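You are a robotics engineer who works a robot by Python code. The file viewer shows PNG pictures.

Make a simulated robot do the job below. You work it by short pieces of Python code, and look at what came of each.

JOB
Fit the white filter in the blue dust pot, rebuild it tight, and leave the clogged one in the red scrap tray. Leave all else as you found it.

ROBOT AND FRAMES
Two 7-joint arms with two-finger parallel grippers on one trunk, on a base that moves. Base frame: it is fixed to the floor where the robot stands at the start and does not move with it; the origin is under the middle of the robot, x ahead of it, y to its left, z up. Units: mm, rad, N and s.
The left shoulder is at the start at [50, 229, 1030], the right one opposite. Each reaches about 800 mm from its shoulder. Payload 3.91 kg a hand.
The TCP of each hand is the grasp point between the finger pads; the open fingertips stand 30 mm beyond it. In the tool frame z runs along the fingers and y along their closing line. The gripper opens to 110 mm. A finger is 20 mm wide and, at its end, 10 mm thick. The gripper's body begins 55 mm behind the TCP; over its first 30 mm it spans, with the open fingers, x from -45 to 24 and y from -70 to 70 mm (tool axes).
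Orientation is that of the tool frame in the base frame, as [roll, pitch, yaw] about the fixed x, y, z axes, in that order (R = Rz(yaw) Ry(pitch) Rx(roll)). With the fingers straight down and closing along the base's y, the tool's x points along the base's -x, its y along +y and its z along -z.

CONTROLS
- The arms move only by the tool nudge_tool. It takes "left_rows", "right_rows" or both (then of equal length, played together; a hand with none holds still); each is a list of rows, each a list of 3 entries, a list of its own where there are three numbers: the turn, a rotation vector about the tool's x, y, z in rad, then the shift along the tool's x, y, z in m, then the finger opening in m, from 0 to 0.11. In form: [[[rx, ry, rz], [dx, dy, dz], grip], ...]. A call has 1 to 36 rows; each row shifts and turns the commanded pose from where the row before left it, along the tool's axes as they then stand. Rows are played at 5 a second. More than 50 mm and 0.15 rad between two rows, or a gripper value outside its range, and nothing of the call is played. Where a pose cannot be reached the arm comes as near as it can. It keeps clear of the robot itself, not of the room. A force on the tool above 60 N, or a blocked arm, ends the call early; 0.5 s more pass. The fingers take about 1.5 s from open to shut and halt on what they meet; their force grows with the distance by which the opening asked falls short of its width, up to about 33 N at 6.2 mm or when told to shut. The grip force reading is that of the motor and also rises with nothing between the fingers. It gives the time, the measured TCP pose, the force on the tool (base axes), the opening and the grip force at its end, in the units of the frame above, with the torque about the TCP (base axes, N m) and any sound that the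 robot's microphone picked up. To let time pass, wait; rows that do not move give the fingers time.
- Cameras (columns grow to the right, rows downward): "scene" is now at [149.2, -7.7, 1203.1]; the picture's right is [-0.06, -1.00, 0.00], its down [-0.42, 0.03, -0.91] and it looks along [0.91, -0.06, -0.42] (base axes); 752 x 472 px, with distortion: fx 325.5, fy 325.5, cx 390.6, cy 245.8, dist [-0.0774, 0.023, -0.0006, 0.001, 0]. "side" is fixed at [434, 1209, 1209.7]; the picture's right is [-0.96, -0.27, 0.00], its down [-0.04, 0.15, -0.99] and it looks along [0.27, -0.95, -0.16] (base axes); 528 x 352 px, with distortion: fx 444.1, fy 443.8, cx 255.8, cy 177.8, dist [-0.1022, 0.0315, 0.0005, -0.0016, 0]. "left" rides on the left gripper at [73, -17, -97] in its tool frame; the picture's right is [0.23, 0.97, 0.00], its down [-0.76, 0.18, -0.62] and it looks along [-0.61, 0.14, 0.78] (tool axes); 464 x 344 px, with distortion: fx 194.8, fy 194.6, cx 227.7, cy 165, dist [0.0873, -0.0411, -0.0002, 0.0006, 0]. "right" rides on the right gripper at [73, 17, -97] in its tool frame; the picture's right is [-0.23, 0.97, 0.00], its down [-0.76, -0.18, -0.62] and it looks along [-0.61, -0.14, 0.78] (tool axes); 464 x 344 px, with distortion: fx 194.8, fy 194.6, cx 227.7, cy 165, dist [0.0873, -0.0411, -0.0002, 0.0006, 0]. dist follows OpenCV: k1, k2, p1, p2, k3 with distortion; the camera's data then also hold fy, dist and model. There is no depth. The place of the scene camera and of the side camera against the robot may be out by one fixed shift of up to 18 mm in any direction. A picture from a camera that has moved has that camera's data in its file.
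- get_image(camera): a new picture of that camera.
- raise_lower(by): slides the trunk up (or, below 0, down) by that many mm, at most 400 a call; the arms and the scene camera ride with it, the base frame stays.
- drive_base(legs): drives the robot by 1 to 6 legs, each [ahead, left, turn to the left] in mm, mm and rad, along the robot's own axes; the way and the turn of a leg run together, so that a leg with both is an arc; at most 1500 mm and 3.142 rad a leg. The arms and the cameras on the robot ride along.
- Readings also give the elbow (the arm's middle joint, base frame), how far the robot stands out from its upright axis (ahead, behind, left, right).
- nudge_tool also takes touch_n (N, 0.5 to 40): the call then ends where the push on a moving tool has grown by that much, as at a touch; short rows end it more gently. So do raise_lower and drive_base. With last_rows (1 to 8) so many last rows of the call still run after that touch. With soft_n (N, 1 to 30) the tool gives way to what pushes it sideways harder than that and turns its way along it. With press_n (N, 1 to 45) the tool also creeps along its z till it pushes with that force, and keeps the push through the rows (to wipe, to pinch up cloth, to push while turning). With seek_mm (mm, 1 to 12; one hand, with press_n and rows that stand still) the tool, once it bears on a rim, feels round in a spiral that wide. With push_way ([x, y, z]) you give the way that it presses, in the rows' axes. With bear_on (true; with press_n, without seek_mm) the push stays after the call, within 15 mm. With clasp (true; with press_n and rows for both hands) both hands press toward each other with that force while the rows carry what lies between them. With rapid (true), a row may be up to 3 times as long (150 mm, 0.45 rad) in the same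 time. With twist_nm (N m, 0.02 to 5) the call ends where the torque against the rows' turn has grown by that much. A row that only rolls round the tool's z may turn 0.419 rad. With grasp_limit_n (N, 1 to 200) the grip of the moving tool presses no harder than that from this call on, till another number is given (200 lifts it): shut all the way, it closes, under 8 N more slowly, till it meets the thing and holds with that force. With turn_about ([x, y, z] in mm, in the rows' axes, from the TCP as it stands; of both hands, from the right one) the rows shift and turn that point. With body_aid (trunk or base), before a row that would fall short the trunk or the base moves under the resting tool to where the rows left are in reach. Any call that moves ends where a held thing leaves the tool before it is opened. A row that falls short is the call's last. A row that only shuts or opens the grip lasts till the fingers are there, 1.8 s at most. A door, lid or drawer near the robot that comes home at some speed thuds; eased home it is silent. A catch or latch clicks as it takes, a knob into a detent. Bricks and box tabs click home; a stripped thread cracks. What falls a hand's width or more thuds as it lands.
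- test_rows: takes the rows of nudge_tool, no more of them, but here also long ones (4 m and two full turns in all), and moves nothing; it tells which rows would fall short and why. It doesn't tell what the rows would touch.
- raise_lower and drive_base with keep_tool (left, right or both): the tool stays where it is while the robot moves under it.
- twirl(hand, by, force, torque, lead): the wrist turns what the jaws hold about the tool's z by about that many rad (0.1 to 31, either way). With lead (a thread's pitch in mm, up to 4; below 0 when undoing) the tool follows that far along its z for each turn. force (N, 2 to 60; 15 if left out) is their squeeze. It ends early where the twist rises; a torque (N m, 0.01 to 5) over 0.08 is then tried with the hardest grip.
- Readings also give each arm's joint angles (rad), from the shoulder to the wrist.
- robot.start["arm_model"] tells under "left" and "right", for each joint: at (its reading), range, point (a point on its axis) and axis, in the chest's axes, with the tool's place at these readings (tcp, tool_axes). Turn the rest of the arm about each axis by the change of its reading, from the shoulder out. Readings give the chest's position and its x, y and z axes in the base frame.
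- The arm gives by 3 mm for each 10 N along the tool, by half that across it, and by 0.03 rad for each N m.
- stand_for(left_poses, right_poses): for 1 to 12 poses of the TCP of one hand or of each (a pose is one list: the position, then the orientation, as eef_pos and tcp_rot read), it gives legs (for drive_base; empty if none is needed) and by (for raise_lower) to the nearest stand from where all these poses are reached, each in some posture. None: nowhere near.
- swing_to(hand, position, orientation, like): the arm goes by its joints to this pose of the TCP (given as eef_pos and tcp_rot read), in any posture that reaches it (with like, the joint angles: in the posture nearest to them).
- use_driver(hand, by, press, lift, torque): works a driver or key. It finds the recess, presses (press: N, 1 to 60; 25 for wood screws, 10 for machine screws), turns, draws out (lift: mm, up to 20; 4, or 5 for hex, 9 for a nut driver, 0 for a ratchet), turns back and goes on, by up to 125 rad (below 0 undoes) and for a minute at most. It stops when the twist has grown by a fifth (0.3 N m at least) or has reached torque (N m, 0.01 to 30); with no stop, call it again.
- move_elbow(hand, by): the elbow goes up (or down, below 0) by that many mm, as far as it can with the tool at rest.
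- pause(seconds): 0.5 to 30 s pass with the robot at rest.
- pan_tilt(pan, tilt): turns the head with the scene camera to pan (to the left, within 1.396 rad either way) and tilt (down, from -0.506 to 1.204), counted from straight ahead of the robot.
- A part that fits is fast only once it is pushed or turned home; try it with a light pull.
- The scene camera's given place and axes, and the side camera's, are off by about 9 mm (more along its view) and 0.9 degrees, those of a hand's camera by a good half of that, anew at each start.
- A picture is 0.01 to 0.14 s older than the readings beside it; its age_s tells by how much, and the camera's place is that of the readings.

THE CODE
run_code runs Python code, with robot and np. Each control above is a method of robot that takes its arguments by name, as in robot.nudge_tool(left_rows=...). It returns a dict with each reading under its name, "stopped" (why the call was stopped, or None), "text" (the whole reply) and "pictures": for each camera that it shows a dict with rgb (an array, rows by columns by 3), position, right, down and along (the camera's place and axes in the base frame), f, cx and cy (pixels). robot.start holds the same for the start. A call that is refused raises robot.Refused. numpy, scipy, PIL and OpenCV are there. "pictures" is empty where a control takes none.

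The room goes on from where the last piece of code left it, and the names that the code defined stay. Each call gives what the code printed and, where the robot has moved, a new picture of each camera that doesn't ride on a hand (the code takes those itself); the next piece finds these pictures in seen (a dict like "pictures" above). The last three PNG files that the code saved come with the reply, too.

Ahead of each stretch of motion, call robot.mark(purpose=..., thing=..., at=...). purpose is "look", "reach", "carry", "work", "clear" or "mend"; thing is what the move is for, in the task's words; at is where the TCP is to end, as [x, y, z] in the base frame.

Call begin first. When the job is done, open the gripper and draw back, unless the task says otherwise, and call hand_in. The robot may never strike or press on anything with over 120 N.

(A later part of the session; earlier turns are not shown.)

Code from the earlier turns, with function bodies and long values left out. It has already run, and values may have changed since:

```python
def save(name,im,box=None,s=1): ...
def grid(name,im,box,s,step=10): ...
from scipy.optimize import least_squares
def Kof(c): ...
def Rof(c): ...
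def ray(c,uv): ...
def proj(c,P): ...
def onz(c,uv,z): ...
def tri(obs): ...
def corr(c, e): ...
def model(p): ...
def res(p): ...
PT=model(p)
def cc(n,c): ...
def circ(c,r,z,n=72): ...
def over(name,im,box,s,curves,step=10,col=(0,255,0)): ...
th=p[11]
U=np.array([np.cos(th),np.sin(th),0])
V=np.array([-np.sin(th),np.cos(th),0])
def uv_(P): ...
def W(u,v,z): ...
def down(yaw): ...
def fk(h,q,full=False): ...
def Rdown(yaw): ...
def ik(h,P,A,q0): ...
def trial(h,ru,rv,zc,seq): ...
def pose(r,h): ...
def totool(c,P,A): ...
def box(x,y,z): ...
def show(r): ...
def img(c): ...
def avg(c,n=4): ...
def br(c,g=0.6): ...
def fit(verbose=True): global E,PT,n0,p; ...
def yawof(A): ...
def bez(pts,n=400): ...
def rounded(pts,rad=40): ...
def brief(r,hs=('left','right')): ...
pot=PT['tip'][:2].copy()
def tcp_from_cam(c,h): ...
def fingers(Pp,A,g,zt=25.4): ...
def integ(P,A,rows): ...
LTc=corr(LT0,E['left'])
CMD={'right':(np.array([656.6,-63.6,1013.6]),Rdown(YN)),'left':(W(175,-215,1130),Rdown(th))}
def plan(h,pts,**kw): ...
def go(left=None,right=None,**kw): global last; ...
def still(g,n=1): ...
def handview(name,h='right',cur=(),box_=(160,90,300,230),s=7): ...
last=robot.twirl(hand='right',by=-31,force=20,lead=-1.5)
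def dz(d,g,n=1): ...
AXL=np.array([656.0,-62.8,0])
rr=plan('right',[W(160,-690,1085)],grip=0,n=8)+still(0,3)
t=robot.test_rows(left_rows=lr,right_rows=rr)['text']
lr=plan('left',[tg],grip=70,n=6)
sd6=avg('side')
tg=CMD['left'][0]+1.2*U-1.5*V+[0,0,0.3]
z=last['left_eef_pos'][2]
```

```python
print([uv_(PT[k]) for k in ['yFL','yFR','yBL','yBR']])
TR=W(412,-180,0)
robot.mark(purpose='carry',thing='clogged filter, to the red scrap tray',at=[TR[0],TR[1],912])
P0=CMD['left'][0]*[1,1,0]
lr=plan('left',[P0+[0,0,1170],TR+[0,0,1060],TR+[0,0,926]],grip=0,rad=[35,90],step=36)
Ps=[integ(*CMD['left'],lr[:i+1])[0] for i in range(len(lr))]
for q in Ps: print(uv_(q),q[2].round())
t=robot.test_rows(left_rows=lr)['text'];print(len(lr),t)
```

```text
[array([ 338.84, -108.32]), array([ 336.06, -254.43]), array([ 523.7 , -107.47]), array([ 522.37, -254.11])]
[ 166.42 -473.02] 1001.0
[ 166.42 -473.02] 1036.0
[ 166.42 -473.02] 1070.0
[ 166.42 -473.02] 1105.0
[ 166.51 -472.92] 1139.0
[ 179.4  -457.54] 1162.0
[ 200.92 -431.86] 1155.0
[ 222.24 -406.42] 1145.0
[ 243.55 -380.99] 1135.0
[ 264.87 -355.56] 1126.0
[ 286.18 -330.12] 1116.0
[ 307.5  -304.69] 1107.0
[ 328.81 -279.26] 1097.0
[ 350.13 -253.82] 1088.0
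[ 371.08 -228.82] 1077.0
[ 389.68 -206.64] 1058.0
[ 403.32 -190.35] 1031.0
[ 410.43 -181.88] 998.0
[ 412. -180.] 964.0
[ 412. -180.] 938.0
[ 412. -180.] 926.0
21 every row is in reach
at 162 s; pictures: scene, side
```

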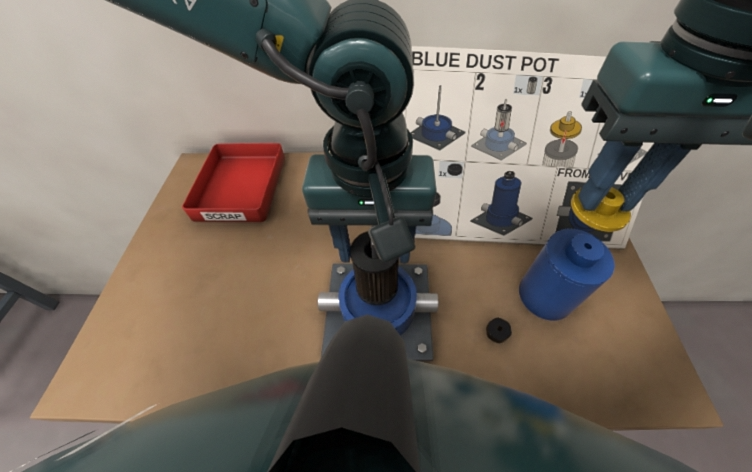

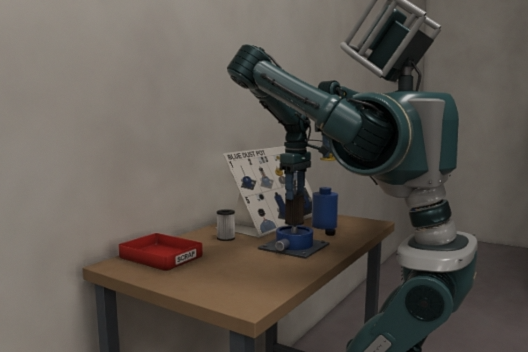

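```python
go(lr,None)
L7=handview('a.png','left',cur=[circ((0,0),12,15.5),circ((0,0),28.5,15.5)],box_=(100,0,360,230),s=4)
if not last['stopped']:
    go(dz(3,0,3)+dz(1.5,0,9),None,touch_n=3)
    L8=handview('b.png','left',cur=[circ((0,0),12,15.5),circ((0,0),28.5,15.5)],box_=(100,0,360,230),s=4)
```

```text
t 166.8 stopped: None
  left [979.2 136.8 924.3] uv [ 411.14 -181.94] yaw -0.319 tilt [ 1. -2.] F [0.2, -0.4, -0.5] M [-0.02, 0.03, 0.02] gap 57.4 32.9 q [1.759, 0.628, -2.07, 1.11, -1.253, 1.297, -2.751]
["left joints allow a turn about the tool's z of: [0.175, -5.76]"]
  cmd [array([980.62, 138.37, 926.  ])]
t 168.9 stopped: stopped in row 8 (left hand): the force on the tool changed by as much as was asked; the commanded pose now lies on the row's line, as far along as the tool got
  left [981.2 135.8 913.1] uv [ 413.36 -182.26] yaw -0.319 tilt [ 1. -2.] F [0.1, -0.7, 0.1] M [0.0, 0.02, 0.01] gap 57.4 32.7 q [1.737, 0.623, -2.068, 1.096, -1.257, 1.281, -2.754]
["left joints allow a turn about the tool's z of: [0.175, -5.76]", "stopped in row 8 (left hand): the force on the tool changed by as much as was asked; the commanded pose now lies on the row's line, as far along as the tool got"]
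  cmd [array([981.2, 135.8, 913.1])]
at 169 s; pictures: scene, side, a.png, b.png
```

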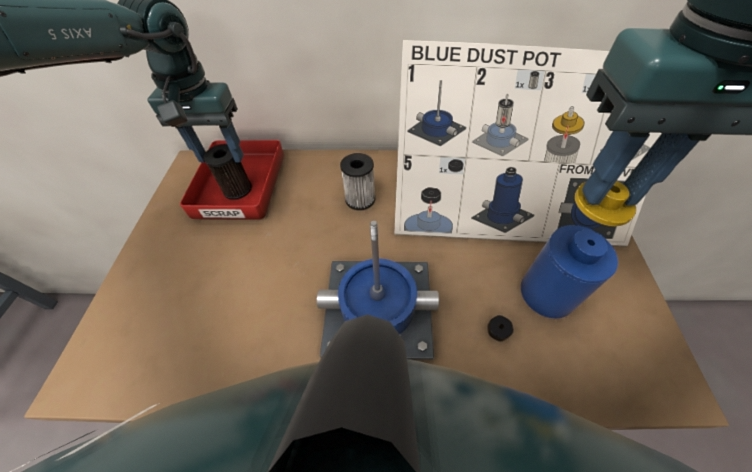

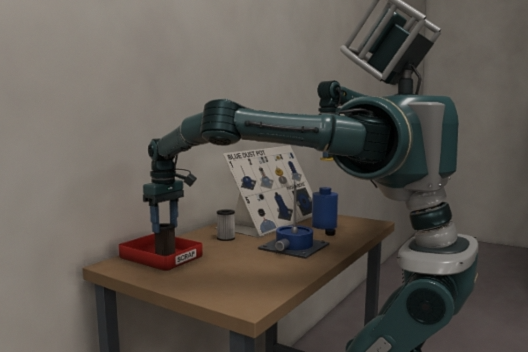

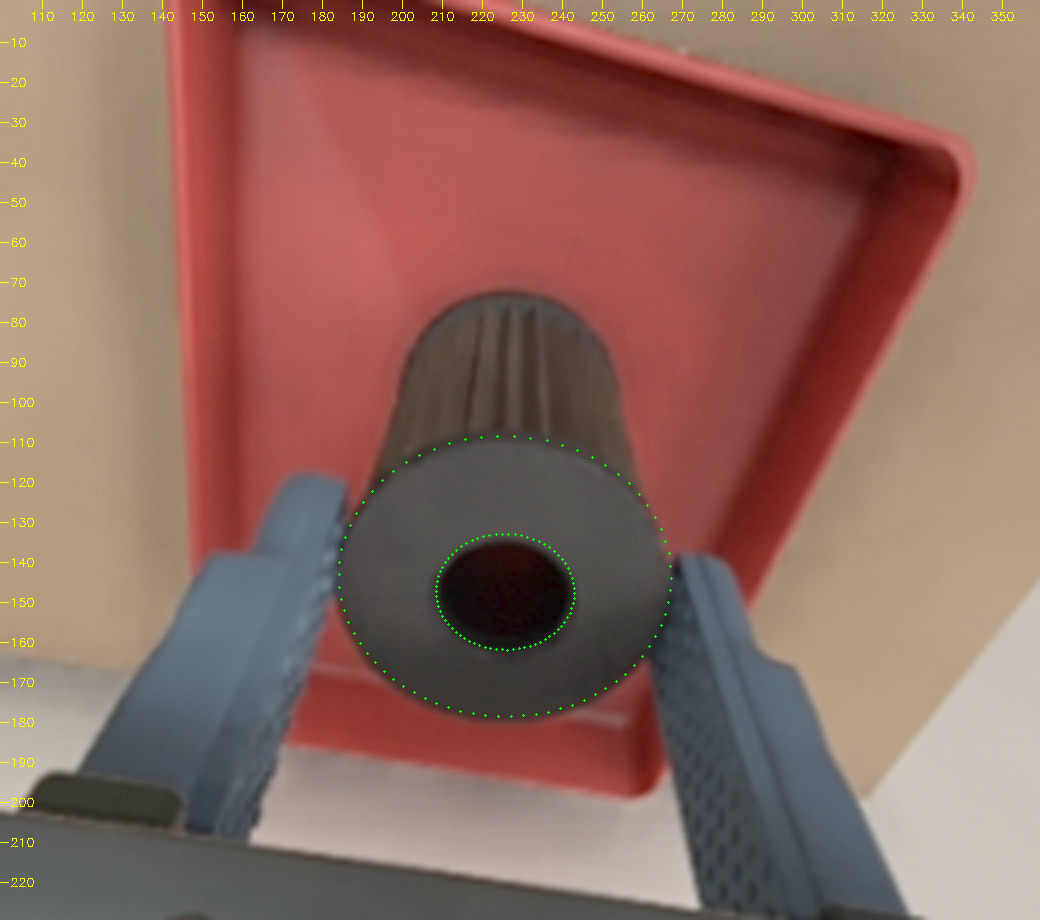

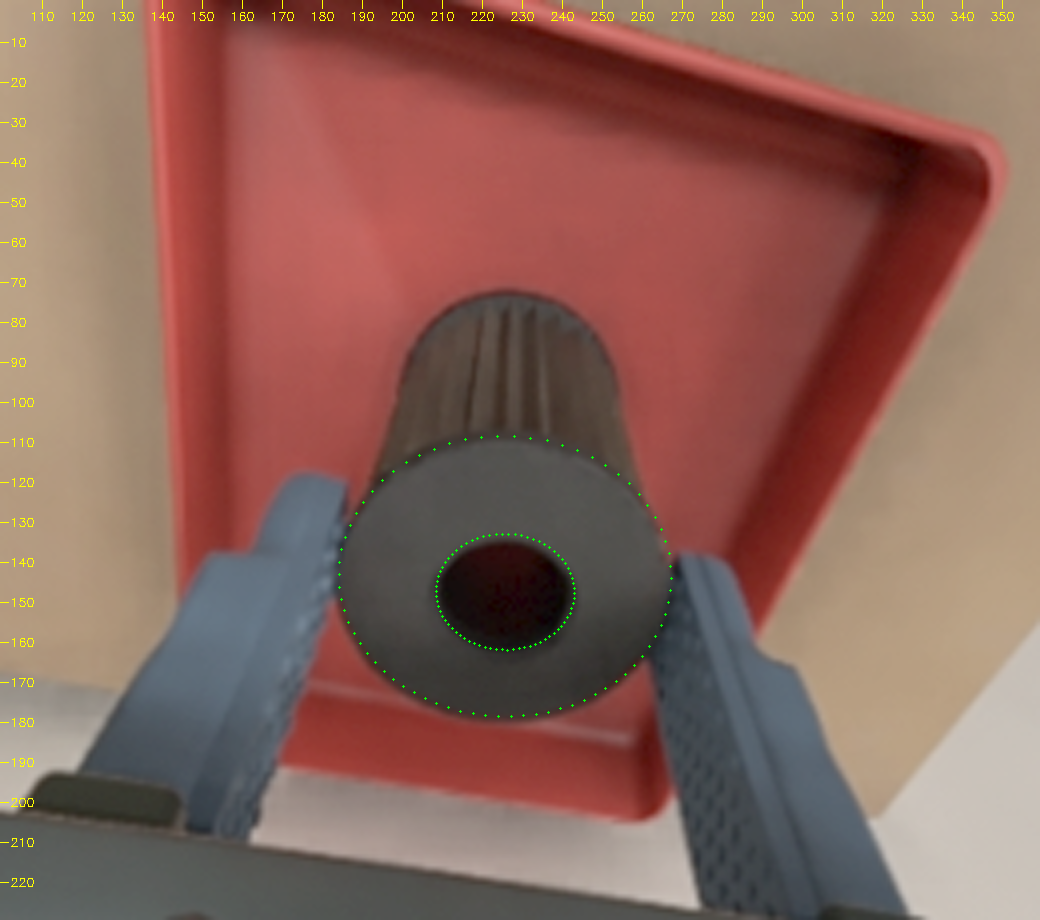

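```python
CMD['left']=(np.array([980.4,137.0,912.8]),Rdown(th))
robot.mark(purpose='clear',thing='clogged filter',at=[980.4,137,965])
go(still(76,1),None)
FIL=PT['fil']*[1,1,0]
robot.mark(purpose='reach',thing='white filter',at=list(FIL+[0,0,911]))
P0=CMD['left'][0]*[1,1,0]
lr=plan('left',[P0+[0,0,985],FIL+[0,0,985],FIL+[0,0,942]],grip=74,rad=[45,40],step=34)
t=robot.test_rows(left_rows=lr)['text'];print(len(lr),t)
if 'every row' in t:
    go(lr,None)
    z=last['left_eef_pos'][2]
    L9=handview('a.png','left',cur=[circ((0,0),12,z-894),circ((0,0),28.5,z-894),circ((0,0),28.5,z-803.5)],box_=(130,30,310,210),s=6)
```

```text
t 169.4 stopped: None
  left [981.2 135.9 913.1] uv [ 413.33 -182.17] yaw -0.319 tilt [ 1. -2.] F [-0.4, -0.8, 0.3] M [0.01, 0.01, 0.0] gap 76.1 0.0 q [1.737, 0.623, -2.068, 1.096, -1.257, 1.281, -2.754]
["left joints allow a turn about the tool's z of: [0.175, -5.76]"]
  cmd [array([980.4, 137. , 912.8])]
12 every row is in reach
t 172.3 stopped: None
  left [880.  -92.5 943. ] uv [ 388.75 -430.77] yaw -0.320 tilt [ 5. -1.] F [0.4, 0.4, -0.9] M [0.02, 0.0, 0.01] gap 74.4 0.1 q [1.773, 0.168, -1.995, 1.121, -1.216, 1.318, -2.283]
["left joints allow a turn about the tool's z of: [0.698, -5.411]"]
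  cmd [array([881.29, -92.04, 942.  ])]
at 172 s; pictures: scene, side, a.png
```

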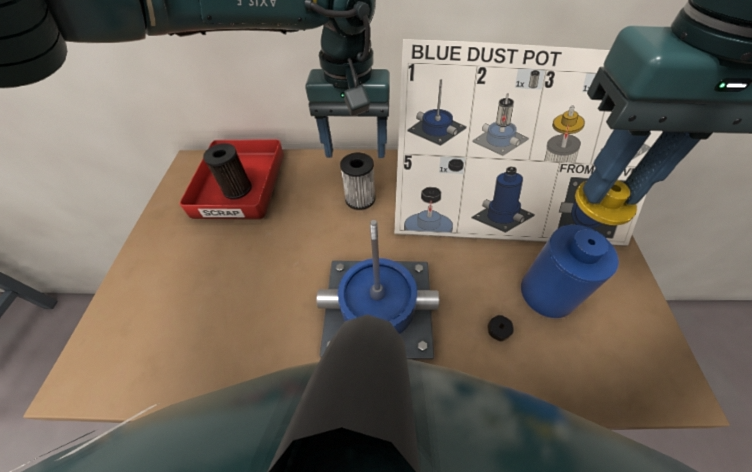

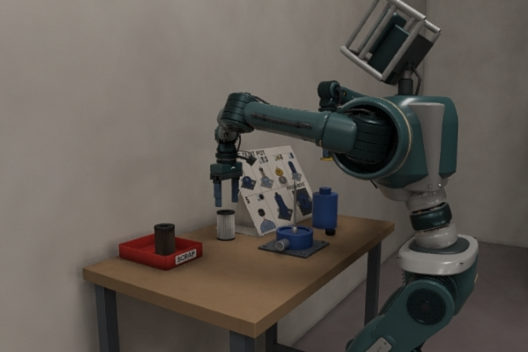

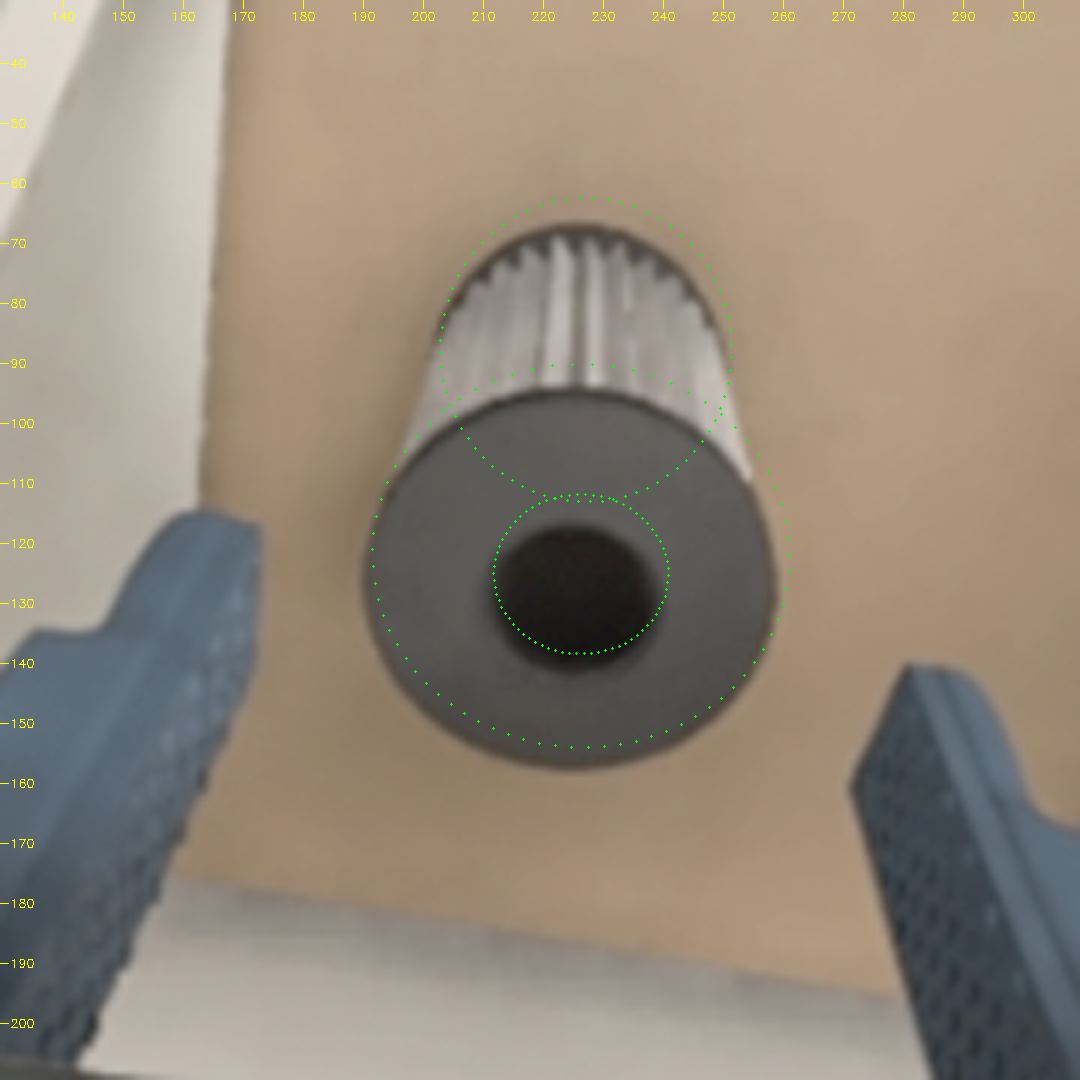

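```python
def fitcirc(T,ext,r,z=None,x0=(0,0,30)):
    # ext = left,right,top,bottom pixel extremes (None to skip)
    def f(q):
        uv=proj(T,circ(q[:2],r,q[2] if z is None else z,360));e=[uv[:,0].min(),uv[:,0].max(),uv[:,1].min(),uv[:,1].max()]
        return [a-b for a,b in zip(e,ext) if b is not None]+[1e-3*(q[2]-x0[2])]
    s=least_squares(f,x0,diff_step=None);return s.x,s.fun
print(fitcirc(LTc,(189.8,258.8,95.5,158),28.3,x0=(0,0,49)),fitcirc(LTc,(189.8,258.8,95.5,158),28.3,z=48.5,x0=(0,0,49)))
print('old',fitcirc(LTc,(184.3,267.3,109.7,179.7),28.3,x0=(0,0,15)))
q,_=fitcirc(LTc,(189.8,258.8,95.5,158),28.3,z=48.5,x0=(0,0,49))
tg=CMD['left'][0]+CMD['left'][1]@[q[0]+0.6,q[1],0];tg[2]=910.3
go(plan('left',[tg],grip=68,n=4),None)
z=last['left_eef_pos'][2]
L10=handview('a.png','left',cur=[circ((0,0),12,15.5),circ((0,0),28.5,15.5),circ((0,0),28.5,106)],box_=(150,40,310,230),s=5)
```

```text
(array([-3.09, -0.98, 46.49]), array([-0.04,  0.04,  0.04, -0.05, -0.  ])) (array([-3.95, -0.83, 49.  ]), array([ 0.41, -0.41,  0.28, -0.58,  0.  ]))
old (array([ 0.  , -0.01, 14.15]), array([-0.06,  0.06,  0.06, -0.08, -0.  ]))
t 173.8 stopped: None
  left [882.4 -94.6 911. ] uv [ 391.69 -432.01] yaw -0.320 tilt [ 3. -0.] F [-0.7, -0.3, -0.1] M [-0.01, -0.01, 0.03] gap 68.0 0.0 q [1.71, 0.148, -2.011, 1.08, -1.244, 1.276, -2.293]
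["left joints allow a turn about the tool's z of: [0.698, -5.411]"]
  cmd [array([884.21, -93.87, 910.3 ])]
at 174 s; pictures: scene, side, a.png
```

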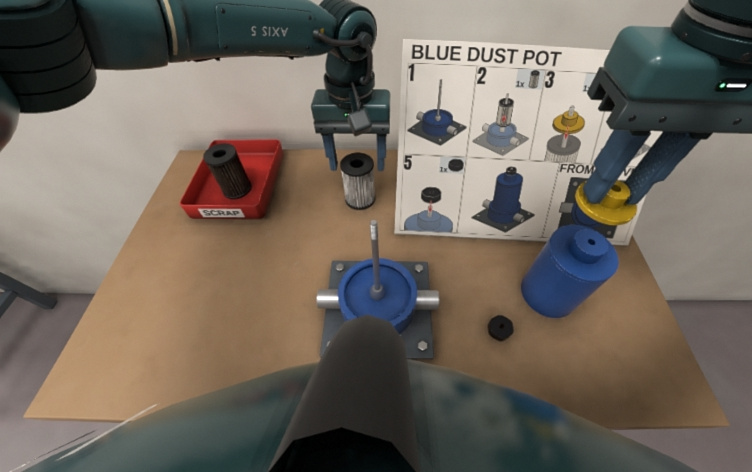

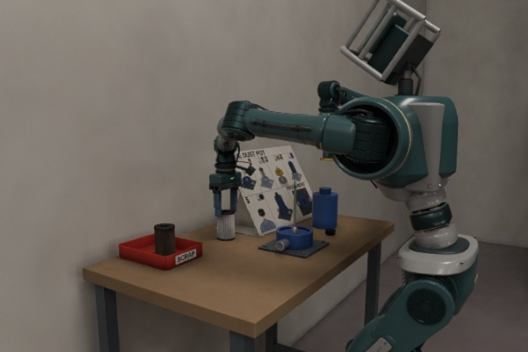

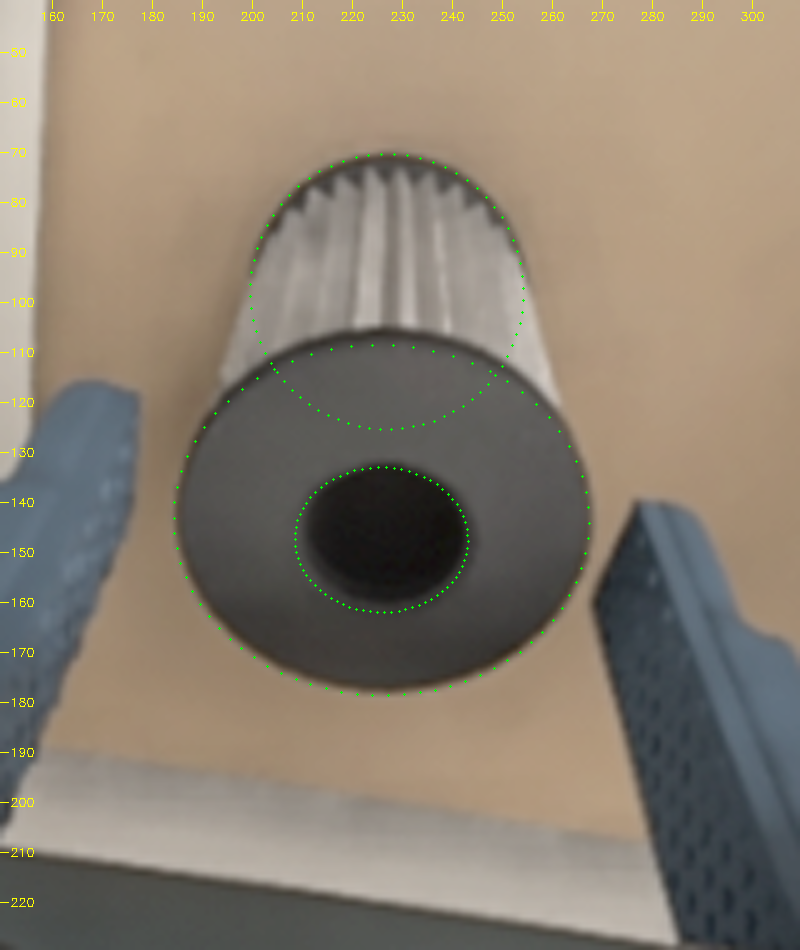

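```python
go(still(0,2),None)
L11=avg('left')
AXL=np.array([655.6,-63.0,0])
robot.mark(purpose='carry',thing='white filter, onto the rod of the dust pot',at=list(AXL+[0,0,956]))
P0=CMD['left'][0]*[1,1,0]
lr=plan('left',[P0+[0,0,1010],AXL+[0,0,1185],AXL+[0,0,1130]],grip=0,rad=[70,45],step=34)
for i in range(len(lr)):
    q=integ(*CMD['left'],lr[:i+1])[0];print(uv_(q),q[2].round(),end='; ')
t=robot.test_rows(left_rows=lr)['text'];print(len(lr),t)
if 'every row' in t and 55<last['left_finger_gap']<60:
    go(lr,None)
    z=last['left_eef_pos'][2]
    L12=handview('a.png','left',cur=[circ((0,0),12,15.5),circ((0,0),28.5,15.5),circ((0,0),28.5,106),circ((0,0),55,z-855)],box_=(150,20,310,210),s=5)
    sd7=avg('side');over('b.png',br(cc('side',sd7)),(270,130,320,240),9,[circ(pot,4,1008,24),circ(pot,28,z-106)]);
    sc7=avg('scene');over('c.png',cc('scene',sc7),(320,130,440,340),5,[circ(pot,4,1008,24),circ(pot,28,z-106)]);
```

```text
t 174.9 stopped: None
  left [882.9 -94.7 911.2] uv [ 392.2  -431.95] yaw -0.320 tilt [ 5. -1.] F [0.3, -1.0, 0.0] M [0.0, -0.01, -0.02] gap 56.5 33.6 q [1.71, 0.148, -2.009, 1.079, -1.244, 1.276, -2.295]
["left joints allow a turn about the tool's z of: [0.698, -5.411]"]
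  cmd [array([884.21, -93.87, 910.3 ])]
[ 393.18 -430.76] 926.0; [ 392.18 -430.94] 958.0; [ 385.14 -432.25] 990.0; [ 370.87 -434.92] 1018.0; [ 350.25 -438.76] 1042.0; [ 325.6  -443.36] 1062.0; [ 300.48 -448.04] 1082.0; [ 275.37 -452.72] 1101.0; [ 250.26 -457.4 ] 1120.0; [ 225.14 -462.08] 1140.0; [ 200.02 -466.77] 1159.0; [ 171.84 -472.02] 1164.0; [ 166.42 -473.03] 1141.0; [ 166.4  -473.04] 1130.0; 14 every row is in reach
t 178.1 stopped: None
  left [ 654.9  -63.2 1131.6] uv [ 165.8  -473.45] yaw -0.320 tilt [6. 1.] F [0.0, -0.1, -1.2] M [0.0, 0.0, -0.01] gap 56.5 33.4 q [2.279, 0.316, -1.744, 1.857, -0.911, 1.464, -1.705]
["left joints allow a turn about the tool's z of: [1.396, -5.411]"]
  cmd [array([ 655.6,  -63. , 1130. ])]
at 178 s; pictures: scene, side, a.png, b.png, c.png
```

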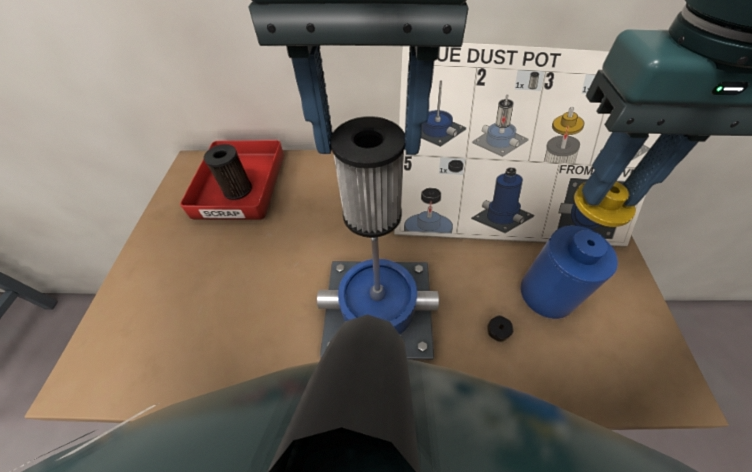

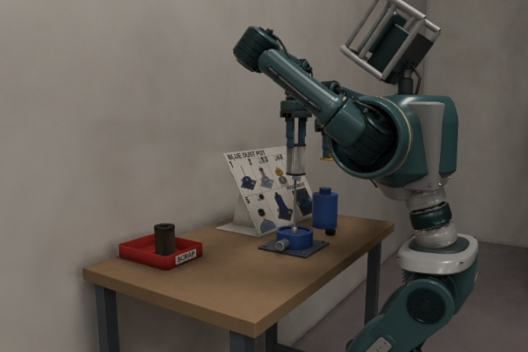

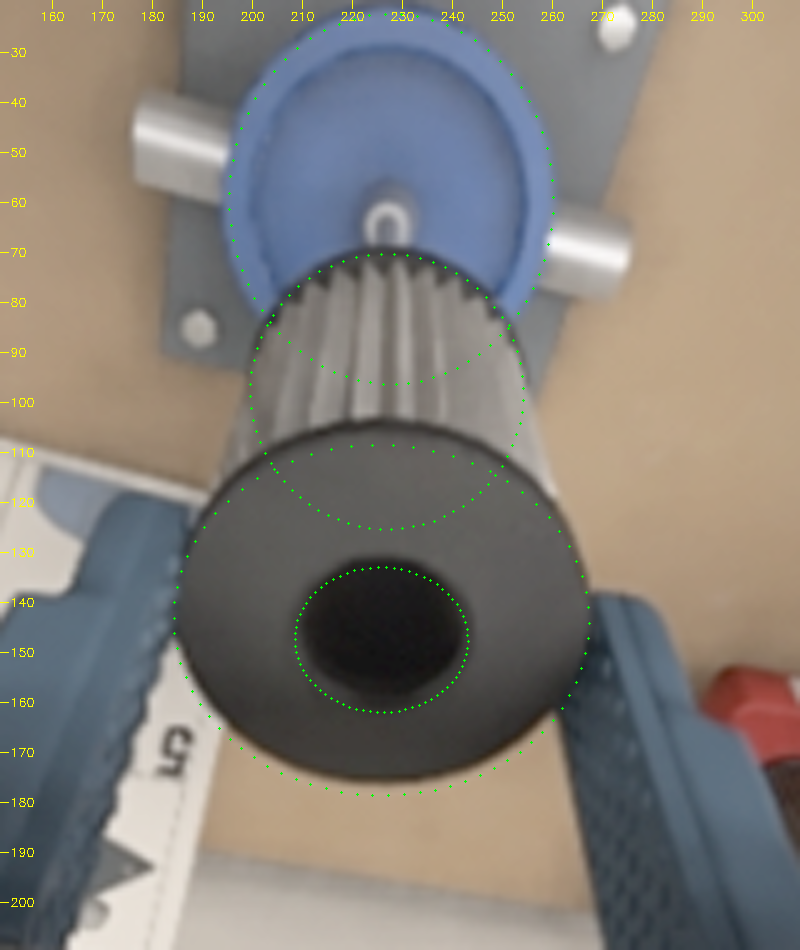

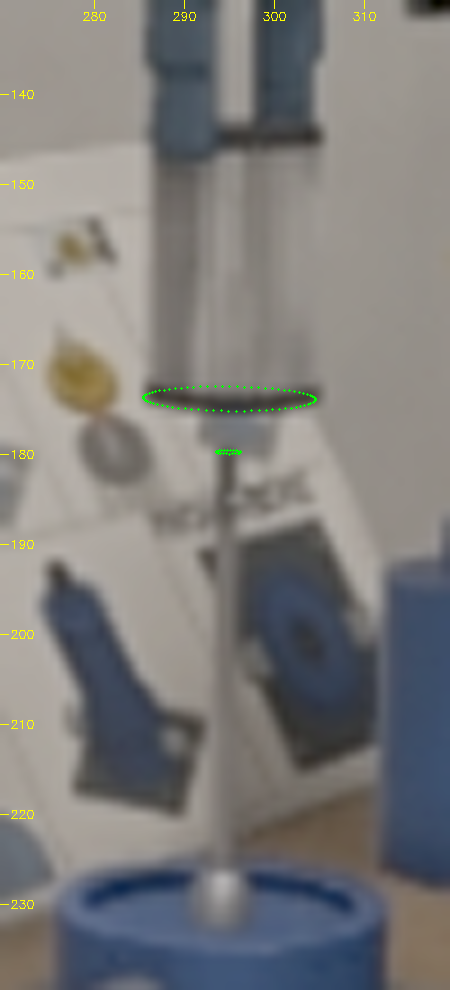

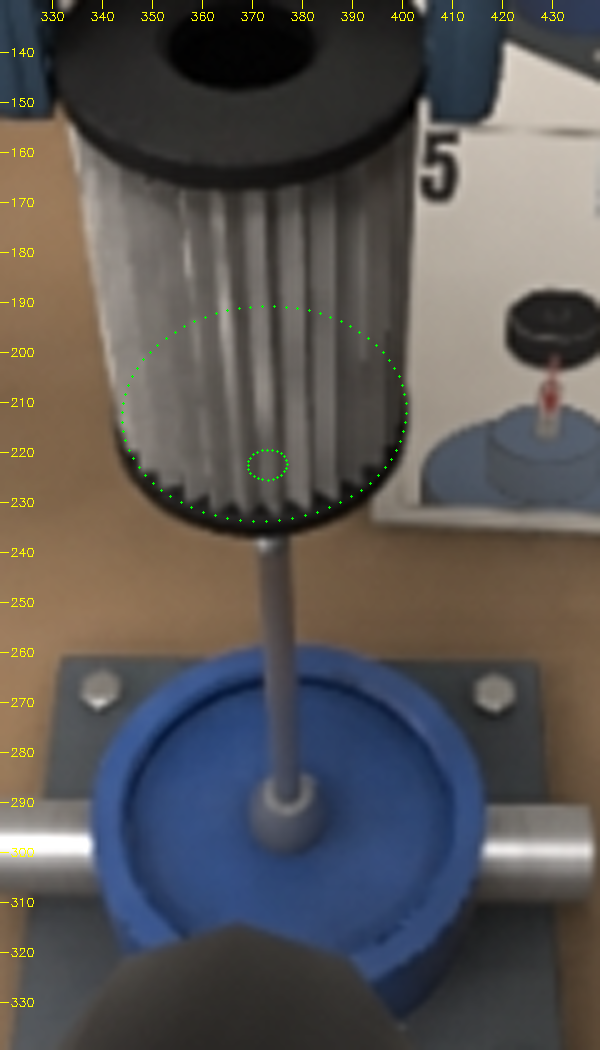

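```python
print(fitcirc(LTc,(184.5,267.5,105.3,176.3),28.3,x0=(0,0,15)))
a=AXL+1.8*U
go(plan('left',[a+[0,0,1112],a+[0,0,982]],grip=0,step=26),None)
z=last['left_eef_pos'][2]
L13=handview('a.png','left',cur=[circ((2,0),12,16),circ((2,0),28.5,16),circ((2,0),28.5,106),circ((2,0),55,z-855),circ((2,0),4,z-1008,24)],box_=(150,20,310,210),s=5)
```

```text
(array([ 1.97, -0.34, 15.87]), array([-0.04,  0.04,  0.05, -0.06,  0.  ]))
t 180.2 stopped: None
  left [656.6 -63.1 981.8] uv [ 167.38 -472.82] yaw -0.320 tilt [ 5. -1.] F [0.2, 0.1, -1.1] M [-0.01, 0.01, -0.02] gap 56.5 32.7 q [2.077, 0.255, -1.972, 2.012, -1.211, 1.152, -1.566]
["left joints allow a turn about the tool's z of: [1.396, -4.538]"]
  cmd [array([657.31, -63.56, 982.  ])]
at 180 s; pictures: scene, side, a.png
```

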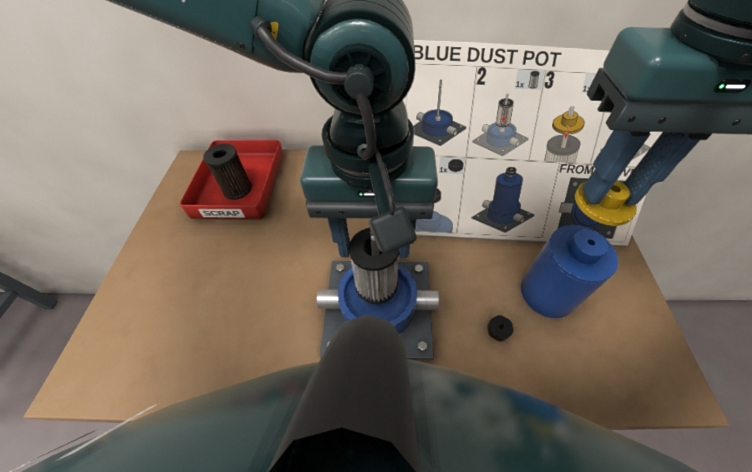

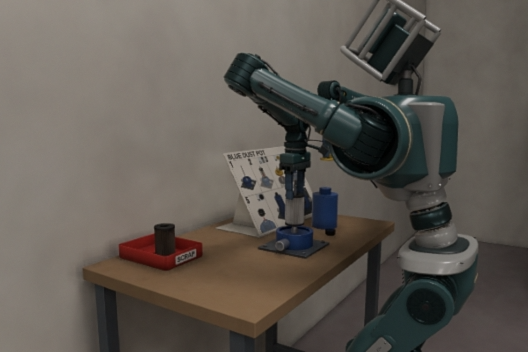

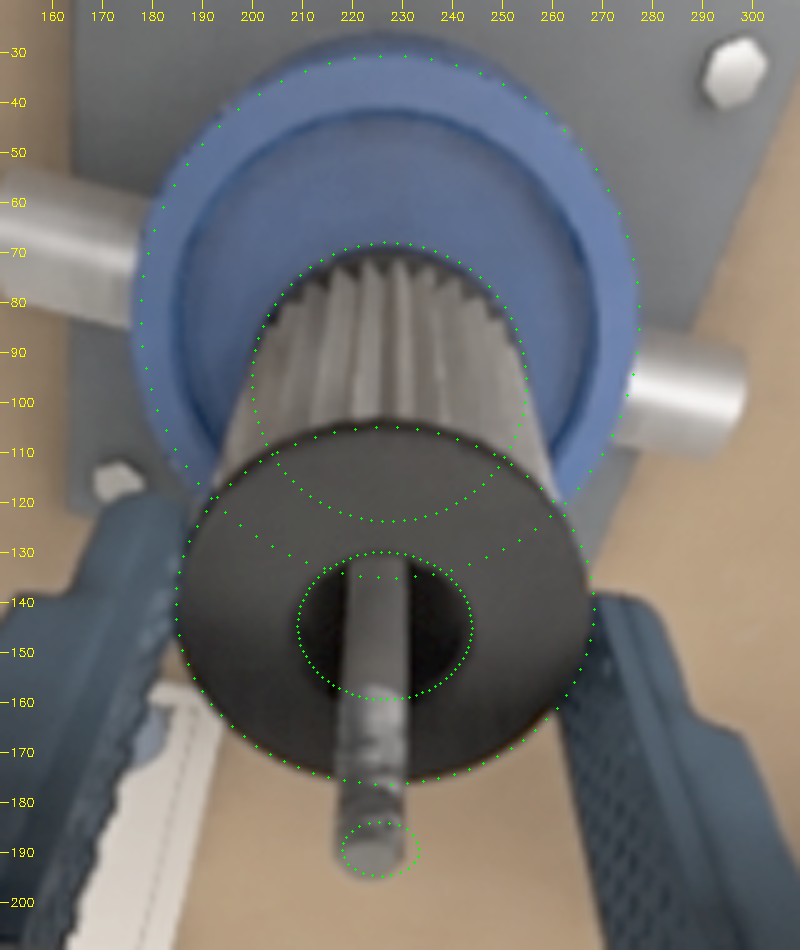

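```python
robot.mark(purpose='work',thing='white filter, onto its seat',at=list(a+[0,0,956]))
lr=[[[0,0,0],[0,-0.0005,0.004],0.0]]+dz(4,0,3)+dz(1.5,0,9)
go(lr,None,touch_n=6)
z=last['left_eef_pos'][2]
L14=handview('a.png','left',cur=[circ((2,0),12,16),circ((2,0),28.5,16),circ((2,0),28.5,106),circ((2,0),55,z-855)],box_=(150,20,310,230),s=5)
sd8=avg('side');over('b.png',br(cc('side',sd8)),(270,160,320,240),12,[circ(pot,4,1008,24),circ(pot,28,938)]);
```

```text
t 183.6 stopped: stopped in row 13 (left hand): the force on the tool changed by as much as was asked; the commanded pose now lies on the row's line, as far along as the tool got
  left [656.6 -63.5 954.4] uv [ 167.51 -473.2 ] yaw -0.320 tilt [ 5. -1.] F [0.2, 0.3, 0.2] M [0.01, -0.03, 0.03] gap 56.5 32.9 q [2.039, 0.225, -2.023, 2.011, -1.267, 1.098, -1.541]
["left joints allow a turn about the tool's z of: [1.396, -5.411]", "stopped in row 13 (left hand): the force on the tool changed by as much as was asked; the commanded pose now lies on the row's line, as far along as the tool got"]
  cmd [array([656.6, -63.5, 954.4])]
at 184 s; pictures: scene, side, a.png, b.png
```

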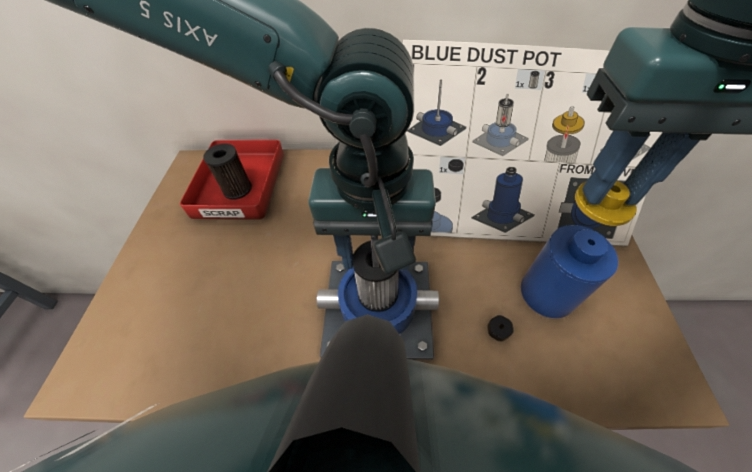

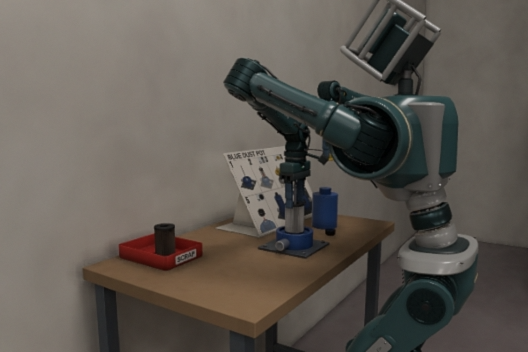

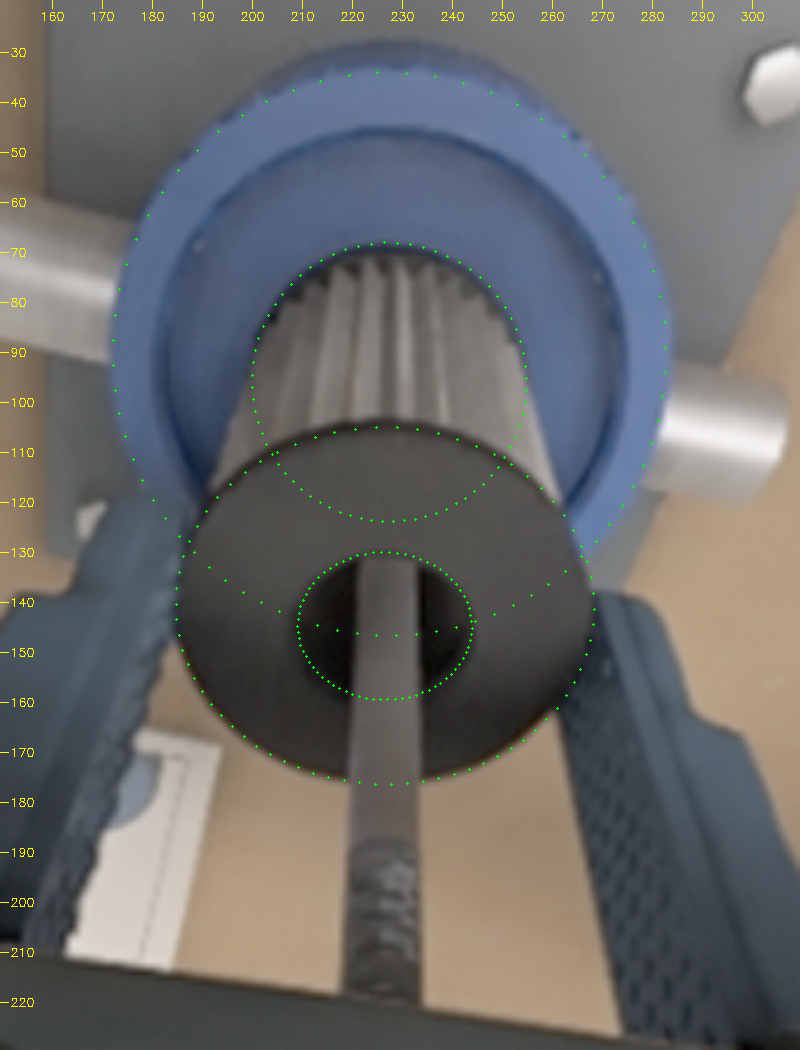

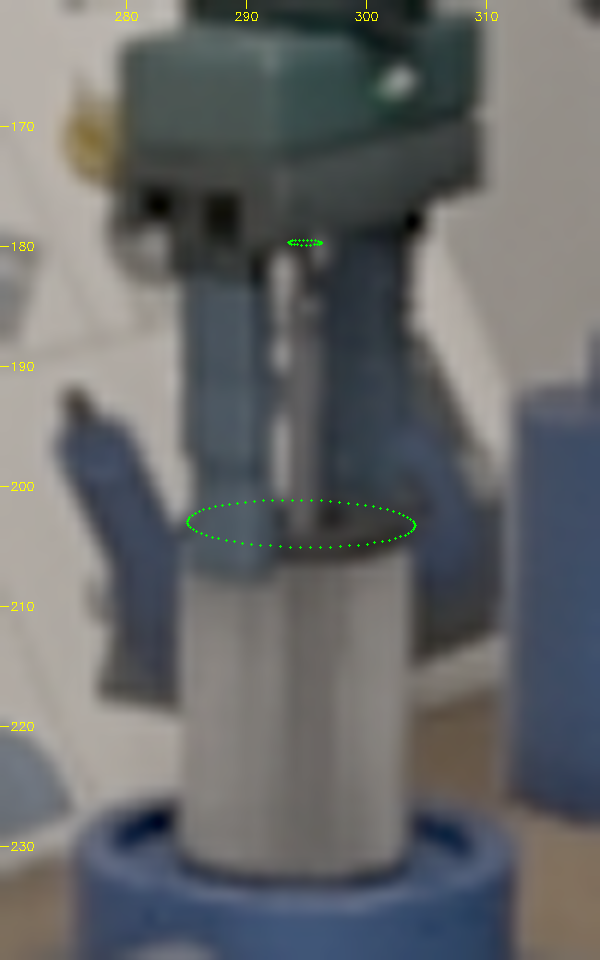

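```python
CMD['left']=(np.array([657.0,-63.8,955.0]),Rdown(th))
robot.mark(purpose='clear',thing='white filter',at=list(W(175,-220,1110)))
go(still(74,1),None)
robot.mark(purpose='carry',thing='yellow washer, back onto the rod',at=[656.8,-63.4,975])
P0=CMD['left'][0]*[1,1,0]
lr=plan('left',[P0+[0,0,1090],W(175,-215,1120)],grip=80,rad=40,n=12)+still(80,3)
rr=still(0,5)+plan('right',[[656.8,-63.4,1090],[656.8,-63.4,1052]],grip=0,rad=35,n=10)
for i in range(len(lr)):
    a_,b_=integ(*CMD['left'],lr[:i+1])[0],integ(*CMD['right'],rr[:i+1])[0];print(int(uv_(a_)[1]),int(a_[2]),int(uv_(b_)[1]),int(b_[2]),end='; ')
t=robot.test_rows(left_rows=lr,right_rows=rr)['text'];print(t)
if 'every row' in t:
    go(lr,rr)
    z=last['right_eef_pos'][2]
    R21=handview('a.png',cur=[circ((0,0),12.5,15.5),circ((0,0),27,30.5),circ((0,0),28.3,z-938),circ((0,0),12,z-938),circ((0,0),55,z-855)],box_=(160,20,300,180),s=6)
    sc8=avg('scene');over('c.png',cc('scene',sc8),(320,150,440,340),6,[circ(pot,4,1008,24),circ(pot,28,938)]);
    sd9=avg('side');over('b.png',br(cc('side',sd9)),(270,135,320,240),10,[circ(pot,4,1008,24),circ(pot,28,938)]);
```

```text
t 184.4 stopped: None
  left [656.6 -63.5 954.4] uv [ 167.51 -473.2 ] yaw -0.320 tilt [6. 1.] F [-0.1, -0.9, -0.8] M [0.0, 0.02, -0.02] gap 74.7 0.1 q [2.039, 0.225, -2.023, 2.011, -1.267, 1.098, -1.541]
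["left joints allow a turn about the tool's z of: [1.396, -5.411]"]
  cmd [array([657. , -63.8, 955. ])]
-473 973 -690 1085; -473 1009 -690 1085; -473 1045 -690 1085; -464 1079 -690 1085; -433 1094 -690 1085; -397 1098 -675 1085; -361 1102 -647 1085; -325 1107 -619 1086; -290 1111 -591 1087; -254 1115 -563 1087; -227 1118 -535 1088; -215 1120 -507 1089; -215 1120 -481 1080; -215 1120 -473 1061; -215 1120 -473 1052; every row is in reach
t 187.8 stopped: None
  left [ 744.9  179.6 1120.7] uv [ 175.23 -214.67] yaw -0.321 tilt [ 6. -6.] F [0.4, -0.2, -0.6] M [0.01, -0.01, 0.01] gap 80.1 0.0 q [2.358, 1.124, -1.906, 2.093, -1.098, 1.731, -2.199]
  right [ 659.5  -65.1 1049.8] uv [ 170.76 -473.81] yaw -0.319 tilt [-4. -3.] F [-0.3, -0.2, -0.6] M [0.03, 0.02, 0.02] gap 25.0 33.2 q [1.808, 0.255, -1.506, 1.892, -1.309, 1.618, -1.484]
["left joints allow a turn about the tool's z of: [0.873, -5.411]", "right joints allow a turn about the tool's z of: [5.411, -1.571]"]
  cmd [array([ 744.58,  179.36, 1120.  ]), array([ 656.8,  -63.4, 1052. ])]
at 188 s; pictures: scene, side, a.png, c.png, b.png
```

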